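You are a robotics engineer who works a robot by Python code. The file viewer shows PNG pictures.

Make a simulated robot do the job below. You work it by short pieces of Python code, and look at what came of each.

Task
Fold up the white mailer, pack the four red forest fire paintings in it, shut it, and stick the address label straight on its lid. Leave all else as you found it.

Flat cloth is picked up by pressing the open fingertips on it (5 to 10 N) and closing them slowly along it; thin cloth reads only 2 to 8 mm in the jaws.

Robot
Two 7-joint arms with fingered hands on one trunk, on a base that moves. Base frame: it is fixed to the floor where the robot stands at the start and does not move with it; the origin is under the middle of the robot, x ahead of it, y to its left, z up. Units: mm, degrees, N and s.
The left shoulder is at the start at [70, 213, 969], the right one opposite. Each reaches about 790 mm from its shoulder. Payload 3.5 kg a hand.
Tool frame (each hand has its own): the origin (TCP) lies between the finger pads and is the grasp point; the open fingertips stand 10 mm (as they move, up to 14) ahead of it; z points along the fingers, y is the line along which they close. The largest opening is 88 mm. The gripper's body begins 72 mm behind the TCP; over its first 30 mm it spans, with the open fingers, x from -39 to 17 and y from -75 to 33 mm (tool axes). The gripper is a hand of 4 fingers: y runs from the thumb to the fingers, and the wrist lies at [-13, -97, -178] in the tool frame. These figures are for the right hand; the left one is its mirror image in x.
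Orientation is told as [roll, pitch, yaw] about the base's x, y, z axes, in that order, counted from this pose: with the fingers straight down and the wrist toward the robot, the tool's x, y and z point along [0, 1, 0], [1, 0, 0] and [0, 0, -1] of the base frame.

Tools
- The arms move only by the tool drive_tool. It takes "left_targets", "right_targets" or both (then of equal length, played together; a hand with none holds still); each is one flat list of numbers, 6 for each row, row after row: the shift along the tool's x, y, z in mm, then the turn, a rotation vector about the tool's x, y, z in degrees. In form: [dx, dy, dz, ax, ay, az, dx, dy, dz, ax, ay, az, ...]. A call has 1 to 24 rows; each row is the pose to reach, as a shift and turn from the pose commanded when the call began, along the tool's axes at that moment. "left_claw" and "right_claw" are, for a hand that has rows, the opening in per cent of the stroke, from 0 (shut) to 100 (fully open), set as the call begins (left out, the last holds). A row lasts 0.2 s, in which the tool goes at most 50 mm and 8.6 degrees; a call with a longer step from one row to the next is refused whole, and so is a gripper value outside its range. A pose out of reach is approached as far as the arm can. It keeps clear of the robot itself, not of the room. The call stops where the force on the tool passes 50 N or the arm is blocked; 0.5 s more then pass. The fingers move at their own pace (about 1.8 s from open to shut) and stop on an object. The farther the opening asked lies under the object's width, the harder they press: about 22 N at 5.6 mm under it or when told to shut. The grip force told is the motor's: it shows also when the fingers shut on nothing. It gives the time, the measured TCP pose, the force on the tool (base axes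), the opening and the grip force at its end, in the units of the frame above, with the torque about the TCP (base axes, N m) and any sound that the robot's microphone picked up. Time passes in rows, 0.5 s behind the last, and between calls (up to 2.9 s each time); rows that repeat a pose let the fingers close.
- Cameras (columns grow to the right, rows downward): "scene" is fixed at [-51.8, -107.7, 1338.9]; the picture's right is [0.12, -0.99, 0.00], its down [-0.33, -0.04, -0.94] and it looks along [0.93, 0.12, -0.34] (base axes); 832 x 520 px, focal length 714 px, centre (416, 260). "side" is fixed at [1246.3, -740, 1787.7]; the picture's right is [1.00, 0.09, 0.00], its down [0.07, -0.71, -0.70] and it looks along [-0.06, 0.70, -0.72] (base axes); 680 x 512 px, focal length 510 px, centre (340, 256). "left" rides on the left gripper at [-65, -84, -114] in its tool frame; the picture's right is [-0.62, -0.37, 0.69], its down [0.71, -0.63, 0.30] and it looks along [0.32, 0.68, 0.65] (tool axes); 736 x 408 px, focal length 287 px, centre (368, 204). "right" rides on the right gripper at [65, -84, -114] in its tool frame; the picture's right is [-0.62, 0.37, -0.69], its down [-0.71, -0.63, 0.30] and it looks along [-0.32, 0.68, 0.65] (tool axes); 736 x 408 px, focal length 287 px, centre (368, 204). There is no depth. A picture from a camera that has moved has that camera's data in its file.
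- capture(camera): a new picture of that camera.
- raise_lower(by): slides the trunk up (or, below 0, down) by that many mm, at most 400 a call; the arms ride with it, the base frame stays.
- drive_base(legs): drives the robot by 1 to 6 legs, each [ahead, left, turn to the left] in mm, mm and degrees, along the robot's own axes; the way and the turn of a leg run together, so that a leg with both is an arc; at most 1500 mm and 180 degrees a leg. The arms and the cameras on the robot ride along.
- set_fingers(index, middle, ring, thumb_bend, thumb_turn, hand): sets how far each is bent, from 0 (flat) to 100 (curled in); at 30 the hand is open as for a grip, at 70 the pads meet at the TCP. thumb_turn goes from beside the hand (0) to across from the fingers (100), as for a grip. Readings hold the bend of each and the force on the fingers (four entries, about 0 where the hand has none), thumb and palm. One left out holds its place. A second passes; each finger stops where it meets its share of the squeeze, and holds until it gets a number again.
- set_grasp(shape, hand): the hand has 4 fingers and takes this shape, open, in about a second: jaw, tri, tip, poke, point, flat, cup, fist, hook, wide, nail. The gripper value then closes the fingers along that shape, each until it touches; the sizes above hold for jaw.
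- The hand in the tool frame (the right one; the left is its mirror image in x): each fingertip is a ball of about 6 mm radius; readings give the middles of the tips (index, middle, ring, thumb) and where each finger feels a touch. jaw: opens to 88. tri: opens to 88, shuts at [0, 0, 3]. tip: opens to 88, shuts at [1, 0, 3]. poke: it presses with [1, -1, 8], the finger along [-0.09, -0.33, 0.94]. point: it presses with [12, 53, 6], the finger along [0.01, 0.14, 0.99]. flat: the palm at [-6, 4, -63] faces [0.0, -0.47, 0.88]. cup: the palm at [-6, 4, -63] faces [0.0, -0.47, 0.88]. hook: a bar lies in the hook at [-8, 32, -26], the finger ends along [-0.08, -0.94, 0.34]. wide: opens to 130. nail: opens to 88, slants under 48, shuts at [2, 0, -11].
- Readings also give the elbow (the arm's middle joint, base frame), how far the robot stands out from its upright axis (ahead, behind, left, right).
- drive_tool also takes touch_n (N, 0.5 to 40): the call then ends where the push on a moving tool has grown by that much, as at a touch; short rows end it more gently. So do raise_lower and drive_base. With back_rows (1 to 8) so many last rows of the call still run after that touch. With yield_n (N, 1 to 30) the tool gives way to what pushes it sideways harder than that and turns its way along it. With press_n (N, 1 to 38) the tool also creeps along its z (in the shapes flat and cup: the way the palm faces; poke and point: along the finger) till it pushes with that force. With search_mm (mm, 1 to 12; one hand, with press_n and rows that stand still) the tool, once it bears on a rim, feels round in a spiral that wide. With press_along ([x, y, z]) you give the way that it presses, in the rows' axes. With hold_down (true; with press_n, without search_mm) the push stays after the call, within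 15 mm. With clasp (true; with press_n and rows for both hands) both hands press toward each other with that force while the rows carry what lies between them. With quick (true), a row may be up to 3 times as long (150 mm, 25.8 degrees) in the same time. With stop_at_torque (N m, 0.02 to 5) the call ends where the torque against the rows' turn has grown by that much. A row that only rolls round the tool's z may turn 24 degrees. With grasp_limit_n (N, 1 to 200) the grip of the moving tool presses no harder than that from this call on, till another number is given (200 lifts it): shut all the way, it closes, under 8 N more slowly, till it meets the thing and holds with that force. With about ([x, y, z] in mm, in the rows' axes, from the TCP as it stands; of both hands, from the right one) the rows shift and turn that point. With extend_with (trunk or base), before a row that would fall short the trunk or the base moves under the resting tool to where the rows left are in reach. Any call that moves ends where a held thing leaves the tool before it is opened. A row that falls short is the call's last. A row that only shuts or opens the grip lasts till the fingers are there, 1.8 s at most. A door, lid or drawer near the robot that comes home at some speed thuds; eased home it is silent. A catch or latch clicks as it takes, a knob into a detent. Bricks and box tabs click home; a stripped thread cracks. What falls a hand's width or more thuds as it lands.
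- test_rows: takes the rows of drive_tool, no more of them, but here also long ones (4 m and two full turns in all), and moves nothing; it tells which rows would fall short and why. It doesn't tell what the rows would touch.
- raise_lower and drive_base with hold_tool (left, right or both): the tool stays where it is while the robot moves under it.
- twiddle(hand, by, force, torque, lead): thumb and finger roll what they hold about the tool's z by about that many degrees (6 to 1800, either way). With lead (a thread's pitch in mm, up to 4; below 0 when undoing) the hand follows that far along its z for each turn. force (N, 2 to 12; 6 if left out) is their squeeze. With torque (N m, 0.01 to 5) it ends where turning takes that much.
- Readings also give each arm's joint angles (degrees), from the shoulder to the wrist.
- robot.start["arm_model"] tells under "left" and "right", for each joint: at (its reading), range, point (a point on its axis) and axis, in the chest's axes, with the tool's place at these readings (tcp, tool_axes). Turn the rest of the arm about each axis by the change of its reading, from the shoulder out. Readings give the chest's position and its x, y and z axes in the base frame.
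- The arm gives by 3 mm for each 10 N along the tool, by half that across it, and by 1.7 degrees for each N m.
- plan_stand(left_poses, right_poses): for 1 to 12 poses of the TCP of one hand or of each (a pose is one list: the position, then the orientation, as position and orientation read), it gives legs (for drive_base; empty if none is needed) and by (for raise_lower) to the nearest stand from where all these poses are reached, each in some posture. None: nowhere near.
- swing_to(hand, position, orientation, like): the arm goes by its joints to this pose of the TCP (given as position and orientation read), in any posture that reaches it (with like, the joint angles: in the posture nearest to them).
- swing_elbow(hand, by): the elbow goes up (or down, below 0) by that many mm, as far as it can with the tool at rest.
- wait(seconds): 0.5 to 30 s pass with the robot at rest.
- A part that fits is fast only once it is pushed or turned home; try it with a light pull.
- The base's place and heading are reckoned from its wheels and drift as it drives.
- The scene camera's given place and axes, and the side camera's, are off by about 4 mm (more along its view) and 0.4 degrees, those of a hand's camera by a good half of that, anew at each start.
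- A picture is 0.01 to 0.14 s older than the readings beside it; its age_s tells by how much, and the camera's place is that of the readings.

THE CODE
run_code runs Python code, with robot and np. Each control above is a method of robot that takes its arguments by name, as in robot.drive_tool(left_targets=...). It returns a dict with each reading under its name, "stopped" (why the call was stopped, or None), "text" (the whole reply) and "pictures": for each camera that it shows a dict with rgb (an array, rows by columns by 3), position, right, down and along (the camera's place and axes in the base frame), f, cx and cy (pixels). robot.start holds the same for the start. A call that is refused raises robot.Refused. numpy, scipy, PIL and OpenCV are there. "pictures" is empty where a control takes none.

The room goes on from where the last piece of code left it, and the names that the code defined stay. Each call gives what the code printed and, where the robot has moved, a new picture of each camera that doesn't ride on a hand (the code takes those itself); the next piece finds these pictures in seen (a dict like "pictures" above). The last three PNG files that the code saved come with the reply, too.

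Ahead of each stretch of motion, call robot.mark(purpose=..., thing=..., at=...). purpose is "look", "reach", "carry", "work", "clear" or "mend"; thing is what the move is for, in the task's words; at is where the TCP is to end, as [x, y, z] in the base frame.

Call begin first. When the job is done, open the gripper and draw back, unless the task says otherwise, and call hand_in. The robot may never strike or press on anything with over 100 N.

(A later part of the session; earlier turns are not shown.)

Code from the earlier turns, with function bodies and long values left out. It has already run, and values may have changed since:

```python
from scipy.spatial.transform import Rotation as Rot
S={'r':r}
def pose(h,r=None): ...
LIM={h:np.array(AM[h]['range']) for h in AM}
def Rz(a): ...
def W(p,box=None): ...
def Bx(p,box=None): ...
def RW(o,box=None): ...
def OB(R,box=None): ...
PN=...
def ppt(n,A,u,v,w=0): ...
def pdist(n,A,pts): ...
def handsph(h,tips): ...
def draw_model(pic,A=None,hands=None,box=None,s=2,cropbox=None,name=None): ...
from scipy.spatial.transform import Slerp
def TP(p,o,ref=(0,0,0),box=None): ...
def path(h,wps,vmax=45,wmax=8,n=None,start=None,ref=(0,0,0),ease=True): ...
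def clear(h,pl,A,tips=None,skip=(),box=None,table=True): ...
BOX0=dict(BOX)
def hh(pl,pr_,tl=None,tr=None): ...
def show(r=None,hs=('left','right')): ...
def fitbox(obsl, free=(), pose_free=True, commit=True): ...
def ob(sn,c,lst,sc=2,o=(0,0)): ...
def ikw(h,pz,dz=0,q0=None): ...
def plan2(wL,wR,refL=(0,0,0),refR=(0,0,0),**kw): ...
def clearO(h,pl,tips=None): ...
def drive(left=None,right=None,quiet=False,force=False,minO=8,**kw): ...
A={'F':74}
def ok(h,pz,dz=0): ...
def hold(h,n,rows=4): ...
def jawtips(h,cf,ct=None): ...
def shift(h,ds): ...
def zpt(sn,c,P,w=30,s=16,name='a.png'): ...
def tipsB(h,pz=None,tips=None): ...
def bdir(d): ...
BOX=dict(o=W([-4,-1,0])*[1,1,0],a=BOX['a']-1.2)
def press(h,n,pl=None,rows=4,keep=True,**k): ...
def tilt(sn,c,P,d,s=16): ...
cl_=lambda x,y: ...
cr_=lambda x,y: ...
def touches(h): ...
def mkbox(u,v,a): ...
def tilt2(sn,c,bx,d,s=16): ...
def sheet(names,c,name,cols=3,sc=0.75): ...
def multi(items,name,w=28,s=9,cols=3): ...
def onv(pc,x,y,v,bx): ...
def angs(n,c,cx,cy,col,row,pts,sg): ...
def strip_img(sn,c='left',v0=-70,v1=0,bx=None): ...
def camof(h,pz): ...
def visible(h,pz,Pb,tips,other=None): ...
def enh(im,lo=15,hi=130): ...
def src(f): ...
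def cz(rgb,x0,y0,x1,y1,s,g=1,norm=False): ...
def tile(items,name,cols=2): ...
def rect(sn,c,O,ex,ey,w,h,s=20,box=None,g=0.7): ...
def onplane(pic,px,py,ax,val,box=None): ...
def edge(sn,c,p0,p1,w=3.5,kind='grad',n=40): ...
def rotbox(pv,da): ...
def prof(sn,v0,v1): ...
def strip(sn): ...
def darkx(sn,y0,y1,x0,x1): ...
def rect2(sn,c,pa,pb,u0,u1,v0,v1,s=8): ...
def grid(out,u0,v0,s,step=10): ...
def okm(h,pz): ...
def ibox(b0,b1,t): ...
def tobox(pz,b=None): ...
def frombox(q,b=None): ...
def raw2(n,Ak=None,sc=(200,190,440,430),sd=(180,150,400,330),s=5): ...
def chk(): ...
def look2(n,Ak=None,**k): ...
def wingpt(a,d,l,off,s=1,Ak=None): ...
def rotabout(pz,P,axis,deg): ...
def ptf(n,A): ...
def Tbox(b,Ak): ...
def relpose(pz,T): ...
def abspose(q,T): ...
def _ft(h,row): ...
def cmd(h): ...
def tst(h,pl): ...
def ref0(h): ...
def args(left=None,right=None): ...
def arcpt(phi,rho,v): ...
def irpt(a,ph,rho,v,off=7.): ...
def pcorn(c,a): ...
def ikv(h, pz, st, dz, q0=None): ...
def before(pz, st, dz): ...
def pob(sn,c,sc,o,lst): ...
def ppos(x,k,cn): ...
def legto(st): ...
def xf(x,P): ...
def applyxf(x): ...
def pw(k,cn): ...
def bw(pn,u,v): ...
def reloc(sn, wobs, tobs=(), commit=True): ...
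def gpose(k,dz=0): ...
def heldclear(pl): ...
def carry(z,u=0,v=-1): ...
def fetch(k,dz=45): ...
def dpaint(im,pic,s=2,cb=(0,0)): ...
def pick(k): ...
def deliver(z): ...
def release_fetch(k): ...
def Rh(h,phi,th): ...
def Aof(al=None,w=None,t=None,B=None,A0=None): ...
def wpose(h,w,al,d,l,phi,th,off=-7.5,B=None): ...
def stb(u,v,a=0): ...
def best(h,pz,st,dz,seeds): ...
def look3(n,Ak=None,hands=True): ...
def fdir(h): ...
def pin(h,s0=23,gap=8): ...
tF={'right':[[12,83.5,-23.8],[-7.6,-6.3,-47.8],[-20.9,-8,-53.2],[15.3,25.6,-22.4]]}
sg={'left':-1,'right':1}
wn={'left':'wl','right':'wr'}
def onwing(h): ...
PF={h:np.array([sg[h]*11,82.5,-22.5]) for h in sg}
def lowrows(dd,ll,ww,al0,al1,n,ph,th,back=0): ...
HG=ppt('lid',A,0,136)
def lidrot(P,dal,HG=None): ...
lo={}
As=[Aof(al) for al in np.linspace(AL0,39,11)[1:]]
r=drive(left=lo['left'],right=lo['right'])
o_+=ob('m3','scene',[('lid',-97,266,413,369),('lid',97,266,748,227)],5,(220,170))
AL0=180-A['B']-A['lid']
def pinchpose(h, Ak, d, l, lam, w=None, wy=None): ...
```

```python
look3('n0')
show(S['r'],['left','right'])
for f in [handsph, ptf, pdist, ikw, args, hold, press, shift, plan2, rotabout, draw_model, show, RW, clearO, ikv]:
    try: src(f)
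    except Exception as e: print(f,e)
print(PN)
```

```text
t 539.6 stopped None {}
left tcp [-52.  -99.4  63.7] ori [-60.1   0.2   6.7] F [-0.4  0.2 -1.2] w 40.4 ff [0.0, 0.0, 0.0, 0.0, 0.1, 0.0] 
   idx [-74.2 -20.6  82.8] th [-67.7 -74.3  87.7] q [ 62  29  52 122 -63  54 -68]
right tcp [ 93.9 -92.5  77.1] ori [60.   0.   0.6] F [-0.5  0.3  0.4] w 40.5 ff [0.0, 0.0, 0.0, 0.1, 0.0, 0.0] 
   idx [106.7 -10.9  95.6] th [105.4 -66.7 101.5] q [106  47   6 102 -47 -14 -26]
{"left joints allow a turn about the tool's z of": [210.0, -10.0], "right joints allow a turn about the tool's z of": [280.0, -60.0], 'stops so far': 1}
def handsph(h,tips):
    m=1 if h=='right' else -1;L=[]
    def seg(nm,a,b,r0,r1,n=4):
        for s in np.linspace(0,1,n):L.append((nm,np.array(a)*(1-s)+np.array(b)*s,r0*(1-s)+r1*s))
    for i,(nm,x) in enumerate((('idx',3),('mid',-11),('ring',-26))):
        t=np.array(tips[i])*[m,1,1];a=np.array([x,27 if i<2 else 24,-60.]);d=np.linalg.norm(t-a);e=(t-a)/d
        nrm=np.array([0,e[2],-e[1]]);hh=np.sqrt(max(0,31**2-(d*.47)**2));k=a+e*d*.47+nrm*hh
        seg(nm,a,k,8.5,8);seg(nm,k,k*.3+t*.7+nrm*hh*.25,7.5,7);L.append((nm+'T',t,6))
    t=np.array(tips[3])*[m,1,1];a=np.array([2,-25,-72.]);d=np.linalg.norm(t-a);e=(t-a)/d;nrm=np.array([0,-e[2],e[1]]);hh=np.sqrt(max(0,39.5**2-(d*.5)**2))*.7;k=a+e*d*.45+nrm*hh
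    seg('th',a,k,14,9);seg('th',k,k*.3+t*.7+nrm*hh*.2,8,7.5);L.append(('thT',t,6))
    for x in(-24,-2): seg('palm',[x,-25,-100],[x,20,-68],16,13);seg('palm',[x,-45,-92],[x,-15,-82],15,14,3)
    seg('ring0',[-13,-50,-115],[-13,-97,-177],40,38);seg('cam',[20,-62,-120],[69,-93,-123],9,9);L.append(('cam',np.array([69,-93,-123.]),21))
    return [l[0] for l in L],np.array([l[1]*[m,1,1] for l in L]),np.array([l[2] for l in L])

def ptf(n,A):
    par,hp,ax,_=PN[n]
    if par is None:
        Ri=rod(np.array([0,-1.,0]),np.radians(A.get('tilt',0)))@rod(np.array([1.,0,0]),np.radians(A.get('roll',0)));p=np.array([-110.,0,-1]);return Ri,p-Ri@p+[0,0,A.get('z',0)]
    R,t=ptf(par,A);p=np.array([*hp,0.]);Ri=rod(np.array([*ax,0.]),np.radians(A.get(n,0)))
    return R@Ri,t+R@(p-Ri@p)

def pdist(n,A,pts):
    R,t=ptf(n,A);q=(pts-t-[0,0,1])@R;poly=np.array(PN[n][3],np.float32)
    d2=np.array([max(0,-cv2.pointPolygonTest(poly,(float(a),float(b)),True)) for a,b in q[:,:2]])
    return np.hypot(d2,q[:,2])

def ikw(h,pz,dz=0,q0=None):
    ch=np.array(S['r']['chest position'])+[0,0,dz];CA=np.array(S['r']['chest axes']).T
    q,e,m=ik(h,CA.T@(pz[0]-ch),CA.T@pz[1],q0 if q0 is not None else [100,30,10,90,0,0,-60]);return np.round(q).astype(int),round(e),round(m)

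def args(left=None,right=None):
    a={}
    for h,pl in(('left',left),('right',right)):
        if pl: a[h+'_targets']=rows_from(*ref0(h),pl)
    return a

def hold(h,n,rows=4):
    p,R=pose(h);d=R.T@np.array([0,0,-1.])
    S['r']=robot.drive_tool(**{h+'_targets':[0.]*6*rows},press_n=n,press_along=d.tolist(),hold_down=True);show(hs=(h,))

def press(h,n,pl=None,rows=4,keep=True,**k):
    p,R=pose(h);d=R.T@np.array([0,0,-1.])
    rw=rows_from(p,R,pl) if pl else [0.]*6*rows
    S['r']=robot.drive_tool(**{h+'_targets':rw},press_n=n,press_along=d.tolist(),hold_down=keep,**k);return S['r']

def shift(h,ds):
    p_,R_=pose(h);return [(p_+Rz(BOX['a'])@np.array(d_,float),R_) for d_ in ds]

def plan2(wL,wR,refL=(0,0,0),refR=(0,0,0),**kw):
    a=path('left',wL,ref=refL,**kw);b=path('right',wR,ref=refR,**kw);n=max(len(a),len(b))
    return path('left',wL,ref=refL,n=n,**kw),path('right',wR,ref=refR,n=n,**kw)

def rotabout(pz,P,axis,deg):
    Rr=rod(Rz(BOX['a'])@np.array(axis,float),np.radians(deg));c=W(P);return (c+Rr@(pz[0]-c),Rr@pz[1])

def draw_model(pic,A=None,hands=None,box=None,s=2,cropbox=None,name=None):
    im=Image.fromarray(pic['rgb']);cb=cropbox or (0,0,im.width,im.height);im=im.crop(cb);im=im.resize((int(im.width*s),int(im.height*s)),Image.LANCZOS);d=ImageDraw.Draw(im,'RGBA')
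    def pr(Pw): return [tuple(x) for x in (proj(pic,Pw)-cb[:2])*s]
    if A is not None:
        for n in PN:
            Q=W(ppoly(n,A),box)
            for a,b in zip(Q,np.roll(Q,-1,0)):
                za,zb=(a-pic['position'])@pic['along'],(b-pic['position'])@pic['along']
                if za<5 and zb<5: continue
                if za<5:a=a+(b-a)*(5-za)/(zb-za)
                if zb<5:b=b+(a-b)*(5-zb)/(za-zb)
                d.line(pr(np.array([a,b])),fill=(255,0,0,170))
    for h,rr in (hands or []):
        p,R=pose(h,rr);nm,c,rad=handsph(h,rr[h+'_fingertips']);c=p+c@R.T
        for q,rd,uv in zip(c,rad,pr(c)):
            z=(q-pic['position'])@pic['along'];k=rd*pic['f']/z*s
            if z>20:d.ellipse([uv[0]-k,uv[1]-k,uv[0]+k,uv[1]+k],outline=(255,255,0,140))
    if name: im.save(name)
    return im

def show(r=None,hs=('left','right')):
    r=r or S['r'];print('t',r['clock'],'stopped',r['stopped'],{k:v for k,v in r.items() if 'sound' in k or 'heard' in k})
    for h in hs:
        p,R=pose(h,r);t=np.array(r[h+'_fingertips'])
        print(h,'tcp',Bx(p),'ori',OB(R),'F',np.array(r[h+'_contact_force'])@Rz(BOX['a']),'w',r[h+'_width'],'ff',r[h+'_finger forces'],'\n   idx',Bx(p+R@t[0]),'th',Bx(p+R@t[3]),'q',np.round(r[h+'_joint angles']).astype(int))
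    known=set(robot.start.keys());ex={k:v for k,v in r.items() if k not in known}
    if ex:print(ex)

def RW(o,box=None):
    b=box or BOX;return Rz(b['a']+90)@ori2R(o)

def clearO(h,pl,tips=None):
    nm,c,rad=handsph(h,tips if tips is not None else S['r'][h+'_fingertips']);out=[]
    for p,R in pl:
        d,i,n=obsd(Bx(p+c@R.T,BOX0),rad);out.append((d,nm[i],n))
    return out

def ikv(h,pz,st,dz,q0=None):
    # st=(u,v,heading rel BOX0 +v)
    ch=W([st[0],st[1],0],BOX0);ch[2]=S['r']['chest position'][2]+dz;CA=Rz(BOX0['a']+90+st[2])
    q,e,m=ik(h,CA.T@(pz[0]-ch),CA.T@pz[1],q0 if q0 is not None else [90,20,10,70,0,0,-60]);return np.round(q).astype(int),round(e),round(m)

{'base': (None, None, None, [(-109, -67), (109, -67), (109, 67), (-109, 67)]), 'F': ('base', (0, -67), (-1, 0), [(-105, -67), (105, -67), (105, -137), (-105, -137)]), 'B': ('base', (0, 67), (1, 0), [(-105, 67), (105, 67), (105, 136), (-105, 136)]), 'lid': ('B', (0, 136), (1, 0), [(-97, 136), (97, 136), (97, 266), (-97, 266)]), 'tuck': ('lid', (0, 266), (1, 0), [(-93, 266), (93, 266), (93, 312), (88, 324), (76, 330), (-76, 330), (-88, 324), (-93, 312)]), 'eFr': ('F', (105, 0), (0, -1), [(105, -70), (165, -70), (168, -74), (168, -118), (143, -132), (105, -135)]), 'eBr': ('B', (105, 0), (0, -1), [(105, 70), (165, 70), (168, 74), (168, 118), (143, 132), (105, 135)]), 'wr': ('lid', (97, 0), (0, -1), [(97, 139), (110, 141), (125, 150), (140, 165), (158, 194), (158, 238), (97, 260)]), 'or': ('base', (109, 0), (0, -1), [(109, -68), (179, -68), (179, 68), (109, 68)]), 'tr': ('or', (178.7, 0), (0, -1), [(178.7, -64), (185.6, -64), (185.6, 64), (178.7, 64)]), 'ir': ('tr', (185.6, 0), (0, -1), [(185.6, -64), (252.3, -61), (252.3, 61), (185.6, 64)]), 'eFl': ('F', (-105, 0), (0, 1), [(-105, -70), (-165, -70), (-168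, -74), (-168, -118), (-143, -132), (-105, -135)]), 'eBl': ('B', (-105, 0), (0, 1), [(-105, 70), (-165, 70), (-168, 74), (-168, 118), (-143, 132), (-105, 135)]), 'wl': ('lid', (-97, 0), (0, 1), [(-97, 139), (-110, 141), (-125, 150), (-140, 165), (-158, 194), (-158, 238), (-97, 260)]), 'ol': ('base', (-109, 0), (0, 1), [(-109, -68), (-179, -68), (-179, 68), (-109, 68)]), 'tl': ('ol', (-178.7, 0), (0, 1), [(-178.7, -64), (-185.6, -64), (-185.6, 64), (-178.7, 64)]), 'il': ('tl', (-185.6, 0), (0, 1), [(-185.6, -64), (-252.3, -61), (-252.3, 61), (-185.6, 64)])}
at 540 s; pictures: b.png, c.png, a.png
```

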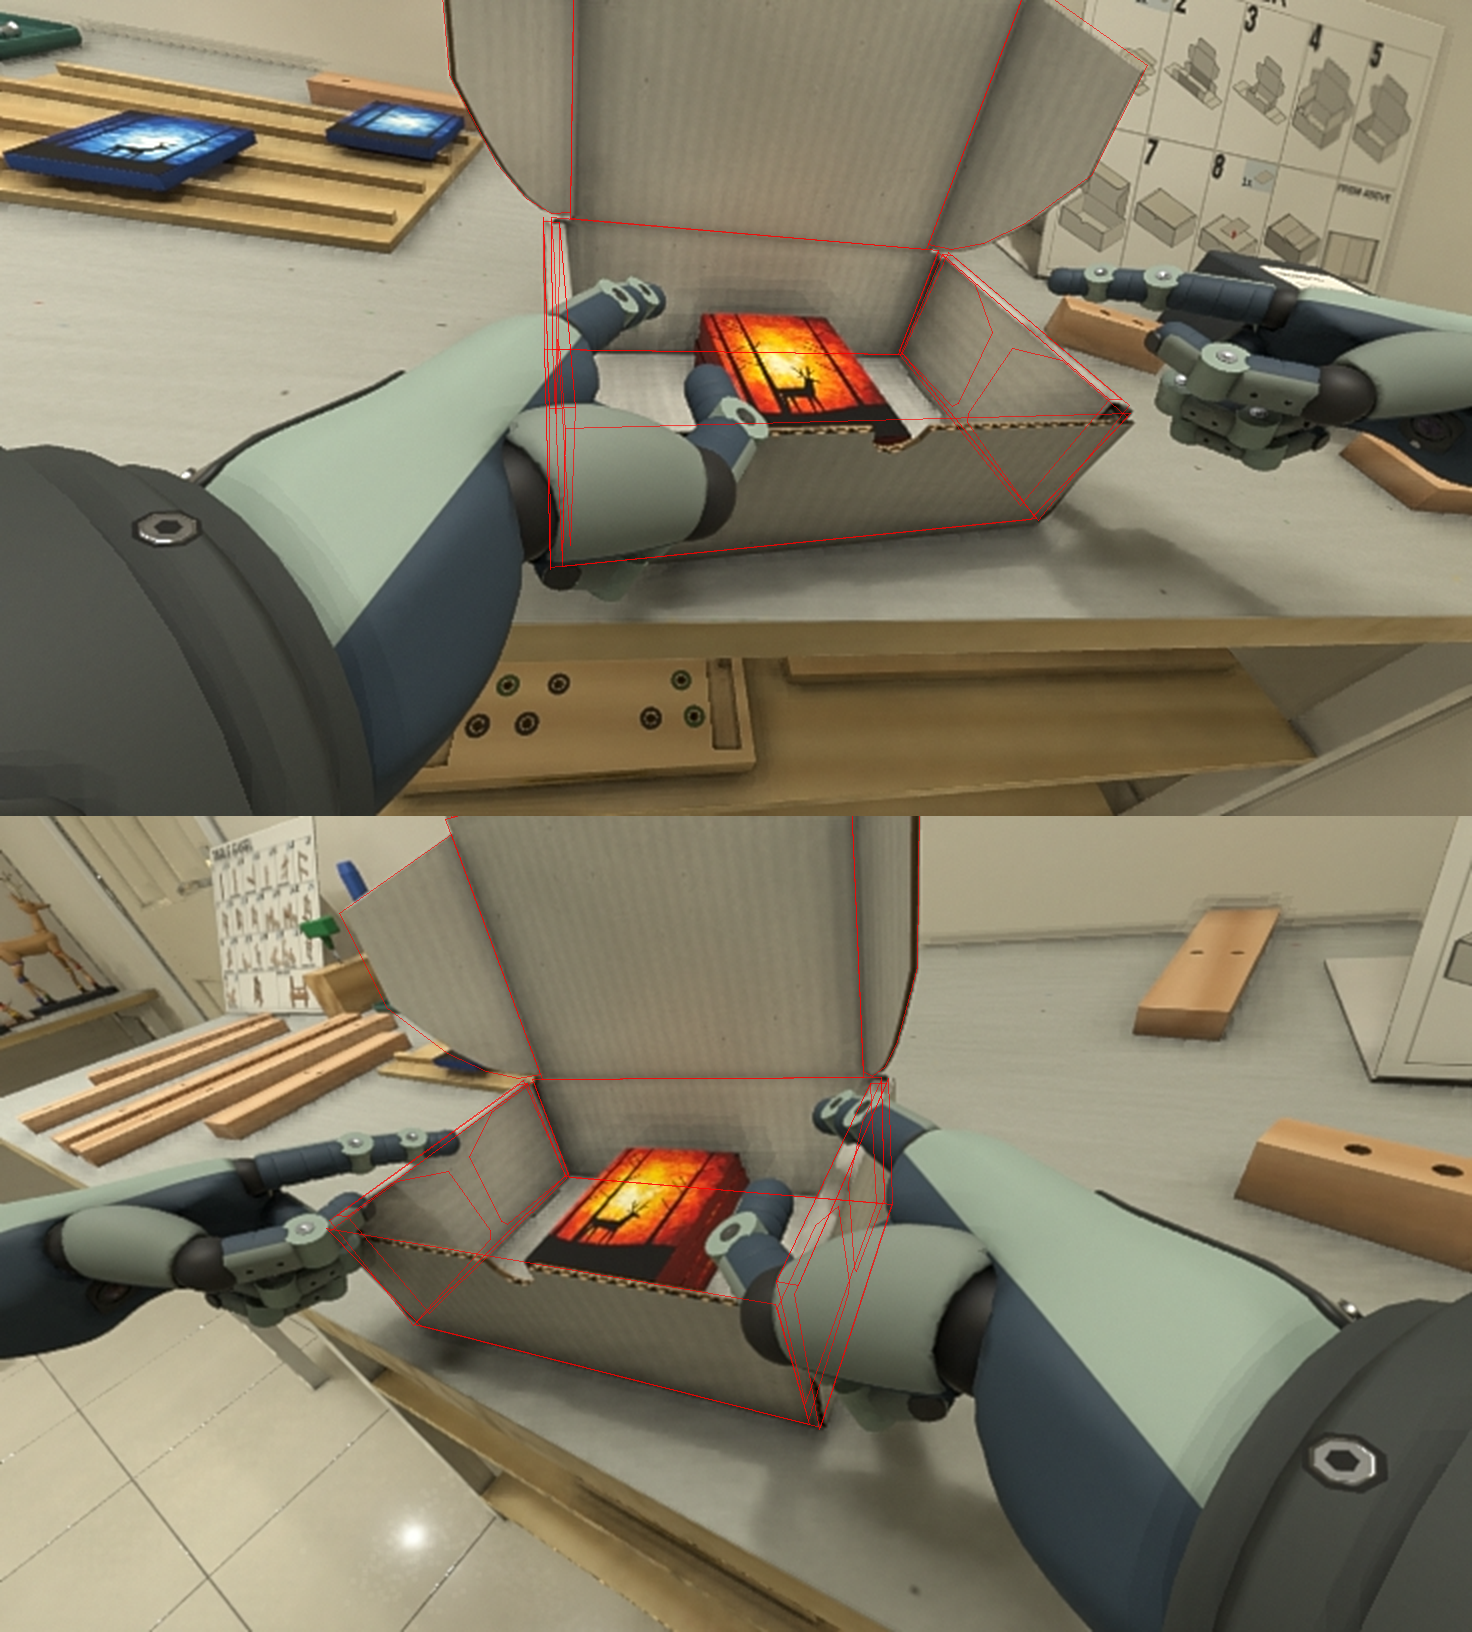

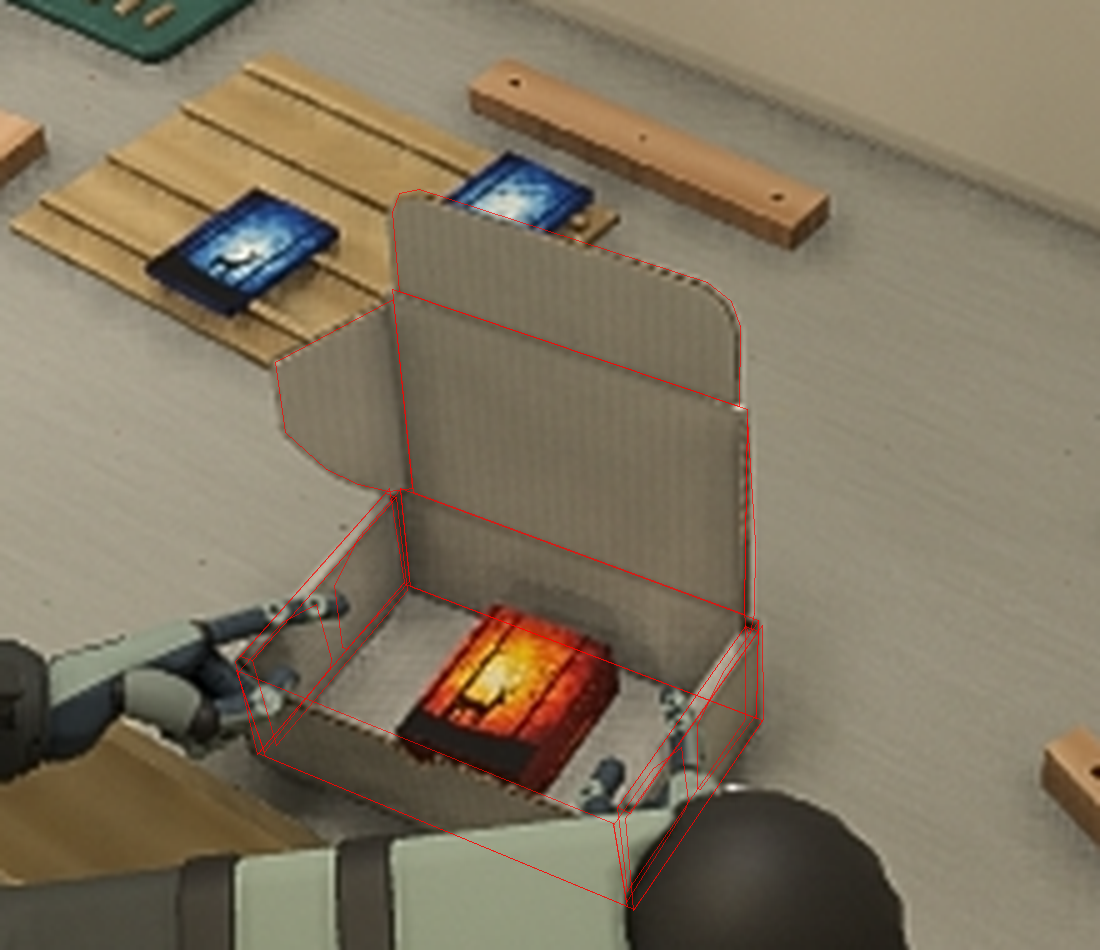

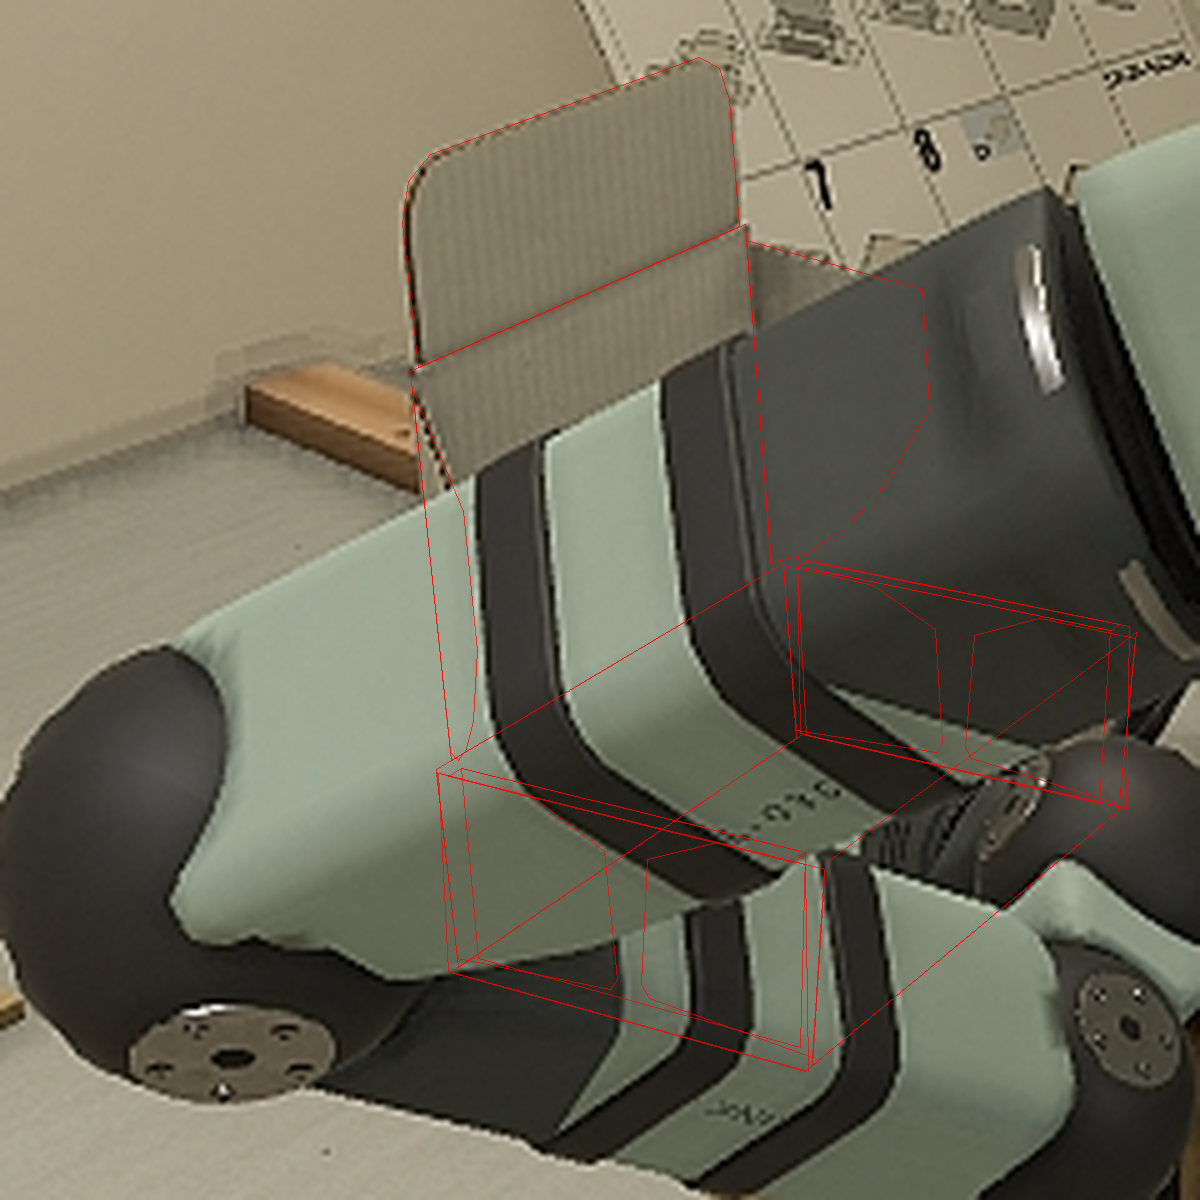

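```python
print(LIM if 'LIM' in globals() else '')
print(PF,tF)
for dz in (0,60,120):
  for lam in (5,15,25):
    out=[]
    for al,w in ((93.7,49.5),(93.7,94),(70,94),(50,94),(35,92)):
        Ak=Aof(al,w);pz=pinchpose('left',Ak,42,92,lam)
        q,e,m=ok('left',pz,dz);out.append((q,e,m))
    print(dz,lam,[(o[1],o[2]) for o in out],out[0][0],out[-1][0])
# right pinch
for dz in (0,100):
  for lam in (5,25):
    out=[]
    for al,w in ((93.7,58),(93.7,94),(70,94),(50,94),(35,92)):
        Ak=Aof(al,w);pz=pinchpose('right',Ak,42,92,lam)
        q,e,m=ok('right',pz,dz);out.append((q,e,m))
    print('R',dz,lam,[(o[1],o[2]) for o in out],out[0][0],out[-1][0])
```

```text
{'left': array([[ -66.,  170.],
       [ -23.,  147.],
       [-147.,  147.],
       [   2.,  144.],
       [ -84.,   84.],
       [-115.,  115.],
       [-172.,  172.]]), 'right': array([[ -66.,  170.],
       [ -23.,  147.],
       [-147.,  147.],
       [   2.,  144.],
       [ -84.,   84.],
       [-115.,  115.],
       [-172.,  172.]])}
{'left': array([-11. ,  82.5, -22.5]), 'right': array([ 11. ,  82.5, -22.5])} {'right': [[11.0, 82.5, -22.5], [-7.6, -6.3, -47.8], [-20.9, -8, -53.2], [15.3, 25.6, -22.4]], 'left': [[-11.0, 82.5, -22.5], [7.6, -6.3, -47.8], [20.9, -8.0, -53.2], [-15.3, 25.6, -22.4]]}
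0 5 [(0, 34), (0, 46), (0, 29), (0, 18), (0, 13)] [113, 11, 24, 62, -26, -67, -92] [112, -10, 9, 124, -46, 72, -124]
0 15 [(0, 36), (0, 46), (0, 24), (0, 17), (0, 8)] [119, 13, 20, 74, -27, -54, -100] [109, -15, 25, 123, 31, 87, -65]
0 25 [(0, 38), (0, 39), (0, 20), (0, 10), (210, 0)] [122, 15, 16, 83, -31, -41, -108] [66, 18, 46, 117, -84, 51, -172]
60 5 [(0, 31), (0, 44), (0, 32), (0, 25), (0, 6)] [106, 8, 21, 58, -29, -63, -93] [101, -17, 1, 114, -53, 75, -124]
60 15 [(0, 34), (0, 45), (0, 28), (0, 20), (0, 1)] [111, 11, 17, 70, -31, -49, -102] [100, -22, 14, 113, 17, 89, -70]
60 25 [(0, 35), (0, 41), (0, 25), (0, 2), (0, 2)] [114, 12, 12, 80, -36, -37, -109] [93, -21, 12, 109, 12, 99, -82]
120 5 [(0, 29), (0, 40), (0, 38), (0, 27), (0, 7)] [96, 6, 19, 51, -32, -61, -94] [88, -16, -1, 102, -53, 75, -125]
120 15 [(0, 31), (0, 41), (0, 34), (0, 16), (26, 0)] [102, 8, 14, 64, -35, -46, -102] [87, -23, -3, 101, -20, 89, -95]
120 25 [(0, 33), (0, 41), (0, 30), (0, 1), (0, 0)] [105, 10, 10, 73, -39, -33, -110] [81, -23, 6, 96, 14, 97, -78]
R 0 5 [(1, 7), (0, 38), (0, 39), (0, 32), (0, 15)] [92, 5, 29, 11, 0, -108, -131] [111, 28, -5, 110, -62, 10, -157]
R 0 25 [(0, 34), (0, 37), (0, 35), (0, 11), (32, 0)] [102, 22, 27, 42, -45, -81, -106] [94, 31, 0, 103, -82, 12, -172]
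R 100 5 [(14, 5), (0, 36), (0, 38), (0, 28), (0, 15)] [81, 4, 29, 7, 0, -101, -136] [89, 25, 0, 91, -67, 12, -157]
R 100 25 [(0, 30), (0, 36), (0, 30), (0, 10), (13, 0)] [87, 19, 30, 32, -40, -78, -116] [72, 29, 11, 78, -82, 11, -172]
at 540 s; pictures: none, as the robot has not moved
```

```python
tJ=lambda h,f:jawtips(h,f)
for lam,d,l in ((12,42,92),(16,42,92),(16,45,90),(20,45,90)):
  print('--',lam,d,l)
  for h in ('left','right'):
    out=[];cl=[]
    w0=A[wn[h]]
    for al,w in ((93.7,w0),(93.7,94),(70,94),(55,94),(45,92),(38,91)):
        Ak=Aof(al,w);pz=pinchpose(h,Ak,d,l,lam)
        q,e,m=ok(h,pz);out.append((q,e,m))
        nm,c,rad=handsph(h,tJ(h,0.02));Q=Bx(pz[0]+c@pz[1].T)
        b=min((round((pdist(n,Ak,Q)-rad-1).min()),nm[(pdist(n,Ak,Q)-rad).argmin()],n) for n in PN if n!=wn[h]);cl.append(b)
    print(h,[(o[1],o[2]) for o in out],out[0][0],out[-1][0]);print('    ',cl)
  pre={h:pinchpose(h,A,d,l,lam) for h in sg}
  for h in sg:
    p,R=pre[h];pp=(p-R[:,2]*45,R);print(h,'pre',Bx(pp[0]),OB(R),ok(h,pp),clear(h,[pp],A,tJ(h,1)),clear(h,[pp],A,tF[h]))
```

```text
-- 12 42 92
left [(0, 35), (0, 48), (0, 25), (0, 18), (0, 18), (0, 2)] [117, 12, 21, 71, -27, -58, -98] [116, -21, 5, 124, -41, 78, -111]
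     [(15, 'ringT', 'lid'), (12, 'ring', 'lid'), (12, 'ring', 'lid'), (12, 'ring', 'lid'), (13, 'ring', 'lid'), (13, 'ringT', 'lid')]
right [(0, 21), (0, 38), (0, 39), (0, 32), (0, 22), (0, 10)] [99, 15, 32, 32, -23, -94, -114] [110, 30, -4, 110, -64, 10, -162]
     [(15, 'ringT', 'lid'), (12, 'ring', 'lid'), (12, 'ring', 'lid'), (12, 'ring', 'lid'), (13, 'ring', 'lid'), (13, 'ringT', 'lid')]
left pre [-130.8   41.2  211.1] [   9.2   -2.4 -130.5] ([123, 15, 24, 74, -24, -61, -97], 0, 38) [(40, 'ring', 'tuck')] [(31, 'ring', 'tuck')]
right pre [124.1  36.4 211.4] [ -8.8  -1.9 121.4] ([105, 17, 32, 36, -24, -96, -111], 0, 19) [(39, 'ring', 'tuck')] [(30, 'ring', 'tuck')]
-- 16 42 92
left [(0, 36), (0, 46), (0, 23), (0, 17), (0, 16), (0, 3)] [119, 13, 20, 75, -28, -53, -101] [115, -20, 19, 125, 14, 83, -71]
     [(15, 'ringT', 'lid'), (13, 'ringT', 'lid'), (13, 'ringT', 'lid'), (13, 'ringT', 'lid'), (14, 'ringT', 'lid'), (14, 'ringT', 'lid')]
right [(0, 25), (0, 37), (0, 39), (0, 29), (0, 15), (0, 4)] [100, 18, 31, 36, -32, -90, -110] [107, 32, -1, 110, -66, 10, -168]
     [(15, 'ringT', 'lid'), (13, 'ringT', 'lid'), (13, 'ringT', 'lid'), (13, 'ringT', 'lid'), (14, 'ringT', 'lid'), (14, 'ringT', 'lid')]
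left pre [-132.9   38.7  210.4] [  13.2   -2.4 -130.5] ([125, 16, 22, 79, -24, -56, -101], 0, 39) [(47, 'ring', 'tuck')] [(36, 'ring', 'tuck')]
right pre [125.8  33.6 210.7] [-12.8  -1.9 121.4] ([106, 20, 31, 41, -33, -91, -107], 0, 24) [(45, 'ring', 'tuck')] [(36, 'ring', 'tuck')]
-- 16 45 90
left [(0, 36), (0, 45), (0, 23), (0, 18), (0, 15), (0, 3)] [119, 13, 20, 76, -28, -52, -101] [115, -20, 19, 124, 15, 84, -70]
     [(18, 'ringT', 'lid'), (16, 'ringT', 'lid'), (16, 'ringT', 'lid'), (16, 'ringT', 'lid'), (17, 'ringT', 'lid'), (12, 'thT', 'il')]
right [(0, 26), (0, 37), (0, 39), (0, 29), (0, 15), (0, 3)] [100, 18, 30, 37, -33, -89, -109] [106, 32, -1, 109, -66, 10, -169]
     [(18, 'ringT', 'lid'), (16, 'ringT', 'lid'), (16, 'ringT', 'lid'), (16, 'ringT', 'lid'), (17, 'ringT', 'lid'), (12, 'thT', 'ir')]
left pre [-134.8   36.3  208.6] [  13.2   -2.4 -130.5] ([126, 16, 22, 80, -24, -55, -102], 0, 39) [(49, 'ring', 'tuck')] [(39, 'ring', 'tuck')]
right pre [127.4  30.9 208.9] [-12.8  -1.9 121.4] ([107, 21, 30, 42, -34, -91, -106], 0, 24) [(48, 'ring', 'tuck')] [(38, 'ring', 'tuck')]
-- 20 45 90
left [(0, 37), (0, 42), (0, 22), (0, 17), (0, 3), (0, 9)] [121, 14, 18, 80, -29, -47, -105] [108, -14, 27, 122, 35, 89, -65]
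     [(19, 'ringT', 'lid'), (17, 'ringT', 'lid'), (17, 'ringT', 'lid'), (17, 'ringT', 'lid'), (17, 'ringT', 'lid'), (12, 'thT', 'il')]
right [(0, 30), (0, 37), (0, 38), (0, 27), (0, 9), (5, 0)] [101, 20, 28, 40, -40, -85, -106] [102, 33, 0, 108, -70, 10, -172]
     [(19, 'ringT', 'lid'), (17, 'ringT', 'lid'), (17, 'ringT', 'lid'), (17, 'ringT', 'lid'), (17, 'ringT', 'lid'), (12, 'thT', 'ir')]
left pre [-136.9   33.8  207.7] [  17.2   -2.4 -130.5] ([128, 18, 21, 85, -24, -50, -105], 0, 41) [(51, 'idxT', 'wl')] [(45, 'ring', 'tuck')]
right pre [129.   28.1 208. ] [-16.8  -1.9 121.4] ([108, 23, 28, 46, -42, -86, -103], 0, 29) [(51, 'idxT', 'wr')] [(44, 'ring', 'tuck')]
at 540 s; pictures: none, as the robot has not moved
```

```python
LAM,DD,LL=9,45,91
def prepin(h,up=42):
    p,R=pinchpose(h,A,DD,LL,LAM);return (p-R[:,2]*up,R)
seq={}
for h in sg:
    p0,R0=pose(h)
    mid=(p0+Rz(BOX['a'])@np.array([sg[h]*20,0,70.]),R0)
    seq[h]=[mid,prepin(h),pinchpose(h,A,DD,LL,LAM)]+[pinchpose(h,Aof(al,w),DD,LL,LAM) for al,w in ((93.7,75),(93.7,94),(80,94),(70,94),(60,94),(50,93),(43,92),(38,92))]
    print(h,[ok(h,z)[1:] for z in seq[h]])
t=robot.test_rows(**args(seq['left'],seq['right']));print(t['text'][:900])
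print(BOX,BOX0,S['r']['chest position'],{k:v for k,v in S['r'].items() if 'elbow' in k})
for h in sg:
    pl=path(h,seq[h][:2]);print(h,len(pl),clear(h,pl,A,tF[h]),min(clearO(h,pl)))
```

```text
left [(0, 8), (0, 37), (0, 35), (0, 44), (0, 47), (0, 35), (0, 26), (0, 20), (0, 18), (0, 18), (0, 10)]
right [(0, 36), (0, 16), (0, 18), (0, 39), (0, 38), (0, 38), (0, 39), (0, 37), (0, 30), (0, 22), (0, 14)]
every row is in reach
left fingertips at the last pose, as now bent (base frame): [[1002.0, 30.0, 897.0], [917.0, 51.0, 923.0], [915.0, 54.0, 936.0], [950.0, 47.0, 892.0]]
right fingertips at the last pose, as now bent (base frame): [[1028.0, 19.0, 897.0], [1100.0, -32.0, 923.0], [1104.0, -32.0, 937.0], [1076.0, -9.0, 892.0]]
{'o': array([1037.2,   71.3,    0. ]), 'a': np.float64(-24.212133805695075)} {'o': array([1086.1,   56.8,    0. ]), 'a': np.float64(-27.971490703736116)} [682.7, -311.9, 1169.8] {'left_elbow': [583.5, 124.4, 1030.1], 'right_elbow': [1185.2, -343.0, 1202.1]}
left 22 [(14, 'ring', 'F'), (49, 'ring', 'F'), (58, 'idxT', 'wl'), (61, 'idxT', 'wl'), (65, 'idx', 'wl'), (65, 'ring', 'wl'), (58, 'ring', 'wl'), (54, 'ring', 'wl'), (53, 'ring', 'wl'), (53, 'ring', 'wl'), (53, 'ring', 'wl'), (53, 'ring', 'wl'), (53, 'ring', 'wl'), (53, 'ring', 'wl'), (53, 'ring', 'wl'), (50, 'palm', 'tuck'), (47, 'palm', 'tuck'), (44, 'palm', 'tuck'), (41, 'ring', 'tuck'), (36, 'ring', 'tuck'), (31, 'ring', 'tuck'), (29, 'ring', 'tuck')] (228, 'idxT', 'rack')
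right 20 [(30, 'idxT', 'wr'), (29, 'idxT', 'wr'), (28, 'idxT', 'wr'), (32, 'idxT', 'wr'), (40, 'idxT', 'wr'), (49, 'idxT', 'wr'), (59, 'idxT', 'wr'), (67, 'idx', 'wr'), (64, 'ring', 'wr'), (62, 'ring', 'wr'), (59, 'ring', 'wr'), (58, 'ring', 'wr'), (56, 'ring', 'wr'), (55, 'ring', 'wr'), (54, 'ring', 'wr'), (54, 'ring', 'wr'), (53, 'ring', 'wr'), (47, 'ring', 'tuck'), (35, 'ring', 'tuck'), (28, 'ring', 'tuck')] (166, 'ring0', 'sheet2')
at 540 s; pictures: scene, side
```

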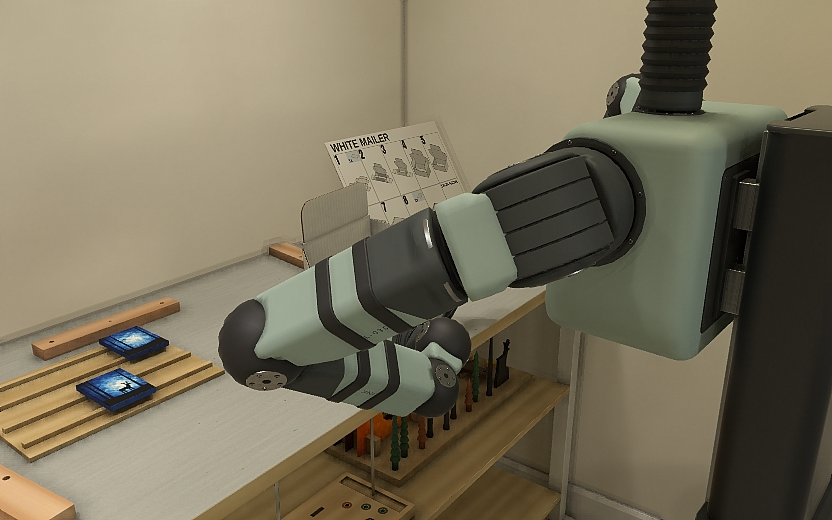

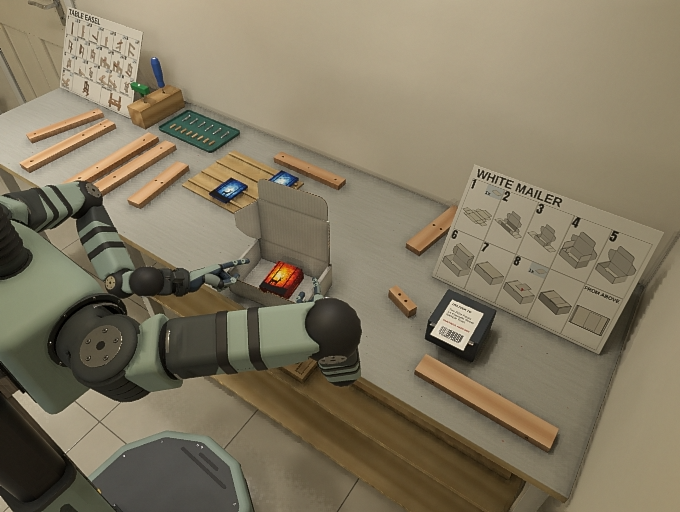

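```python
def rmix(Ra,Rb,f): return Slerp([0,1],Rot.from_matrix([Ra,Rb]))([f]).as_matrix()[0]
wp={}
for h in sg:
    p0,R0=pose(h);pe=prepin(h)
    wp[h]=[(p0+Rz(BOX['a'])@np.array([sg[h]*18,8,70.]),rmix(R0,pe[1],.18)),pe]
pl,pr_=plan2(wp['left'],wp['right'])
print(len(pl),min(clear('left',pl,A,tF['left'])),min(clear('right',pr_,A,tF['right'])),min(hh(pl,pr_)))
print([ok('left',z)[2] for z in pl],[ok('right',z)[2] for z in pr_])
print(clear('left',pl[-1:],A,jawtips('left',1)),clear('right',pr_[-1:],A,jawtips('right',1)))
```

```text
20 (4, 'ring', 'F') (22, 'ring', 'or') (84, 'idxT', 'idxT')
[19, 16, 14, 14, 15, 17, 20, 23, 26, 30, 34, 38, 42, 47, 51, 51, 47, 43, 39, 37] [42, 43, 45, 48, 48, 47, 46, 46, 45, 45, 43, 38, 34, 30, 27, 24, 21, 19, 17, 16]
[(36, 'palm', 'tuck')] [(35, 'palm', 'tuck')]
at 540 s; pictures: none, as the robot has not moved
```

```python
h='left';p0,R0=pose(h);pe=prepin(h)
wp[h]=[(p0+Rz(BOX['a'])@np.array([-6,-4,40.]),rmix(R0,pe[1],.04)),(p0+Rz(BOX['a'])@np.array([-28,25,90.]),rmix(R0,pe[1],.3)),pe]
pl,pr_=plan2(wp['left'],wp['right'])
c=clear('left',[pose('left')]+pl,A,tF['left']);print(len(pl),c[:5],min(c),min(hh(pl,pr_)),min(ok('left',z)[2] for z in pl))
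if min(c)[0]>=8:
    robot.mark(purpose='reach',thing='side wings of the mailer lid',at=prepin('left')[0].tolist())
    drive(left=pl,right=pr_)
    if S['r']['stopped'] is None:
        robot.set_grasp(shape='jaw',hand='left');S['r']=robot.set_grasp(shape='jaw',hand='right');show()
        look3('n1')
```

```text
20 [(1, 'mid', 'F'), (14, 'ring', 'F'), (35, 'ring', 'F'), (49, 'ring', 'F'), (61, 'ring', 'ol')] (1, 'mid', 'F') (89, 'idxT', 'idxT') 12
at 540 s; pictures: none, as the robot has not moved
```

```python
robot.mark(purpose='reach',thing='side wings of the mailer lid',at=prepin('left')[0].tolist())
drive(left=pl,right=pr_)
if S['r']['stopped'] is None:
    robot.set_grasp(shape='jaw',hand='left');S['r']=robot.set_grasp(shape='jaw',hand='right');show()
    look3('n1')
```

```text
t 545.3 stopped None {}
left tcp [-132.2   40.9  207.5] ori [   6.    -2.6 -130.1] F [-0.1 -0.   0.7] w 40.4 ff [0.1, 0.0, 0.0, 0.0, 0.1, 0.1] 
   idx [-79.2 -20.  230.7] th [-123.4   11.4  230. ] q [ 122   16   30   73  -11  -64 -104]
right tcp [124.   36.9 210.4] ori [ -5.6  -1.8 121.4] F [0.1 0.5 0.6] w 40.6 ff [0.0, 0.0, 0.0, 0.0, 0.1, 0.0] 
   idx [ 61.  -14.8 233. ] th [111.8   9.  232. ] q [ 105   15   31   35  -18  -98 -115]
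{"left joints allow a turn about the tool's z of": [130.0, -200.0], "right joints allow a turn about the tool's z of": [230.0, -10.0], 'stops so far': 1}
t 547.1 stopped None {}
left tcp [-132.6   40.6  207.3] ori [   6.    -2.6 -130.1] F [-0.8  0.5  0.6] w 83.1 ff [0.0, 0.0, 0.0, 0.0, 0.0, 0.0] 
   idx [-97.3   5.2 207.1] th [-171.1   71.6  203.4] q [ 122   16   30   73  -11  -64 -104]
right tcp [123.9  36.8 210.1] ori [ -5.5  -1.9 121.4] F [-0.3  0.7 -0.2] w 78.0 ff [0.0, 0.0, 0.0, 0.0, 0.1, 0.0] 
   idx [ 83.2   6.4 209.5] th [163.4  60.7 206.9] q [ 105   15   31   35  -18  -98 -115]
{'stops so far': 1}
at 547 s; pictures: scene, side, b.png, c.png, a.png
```

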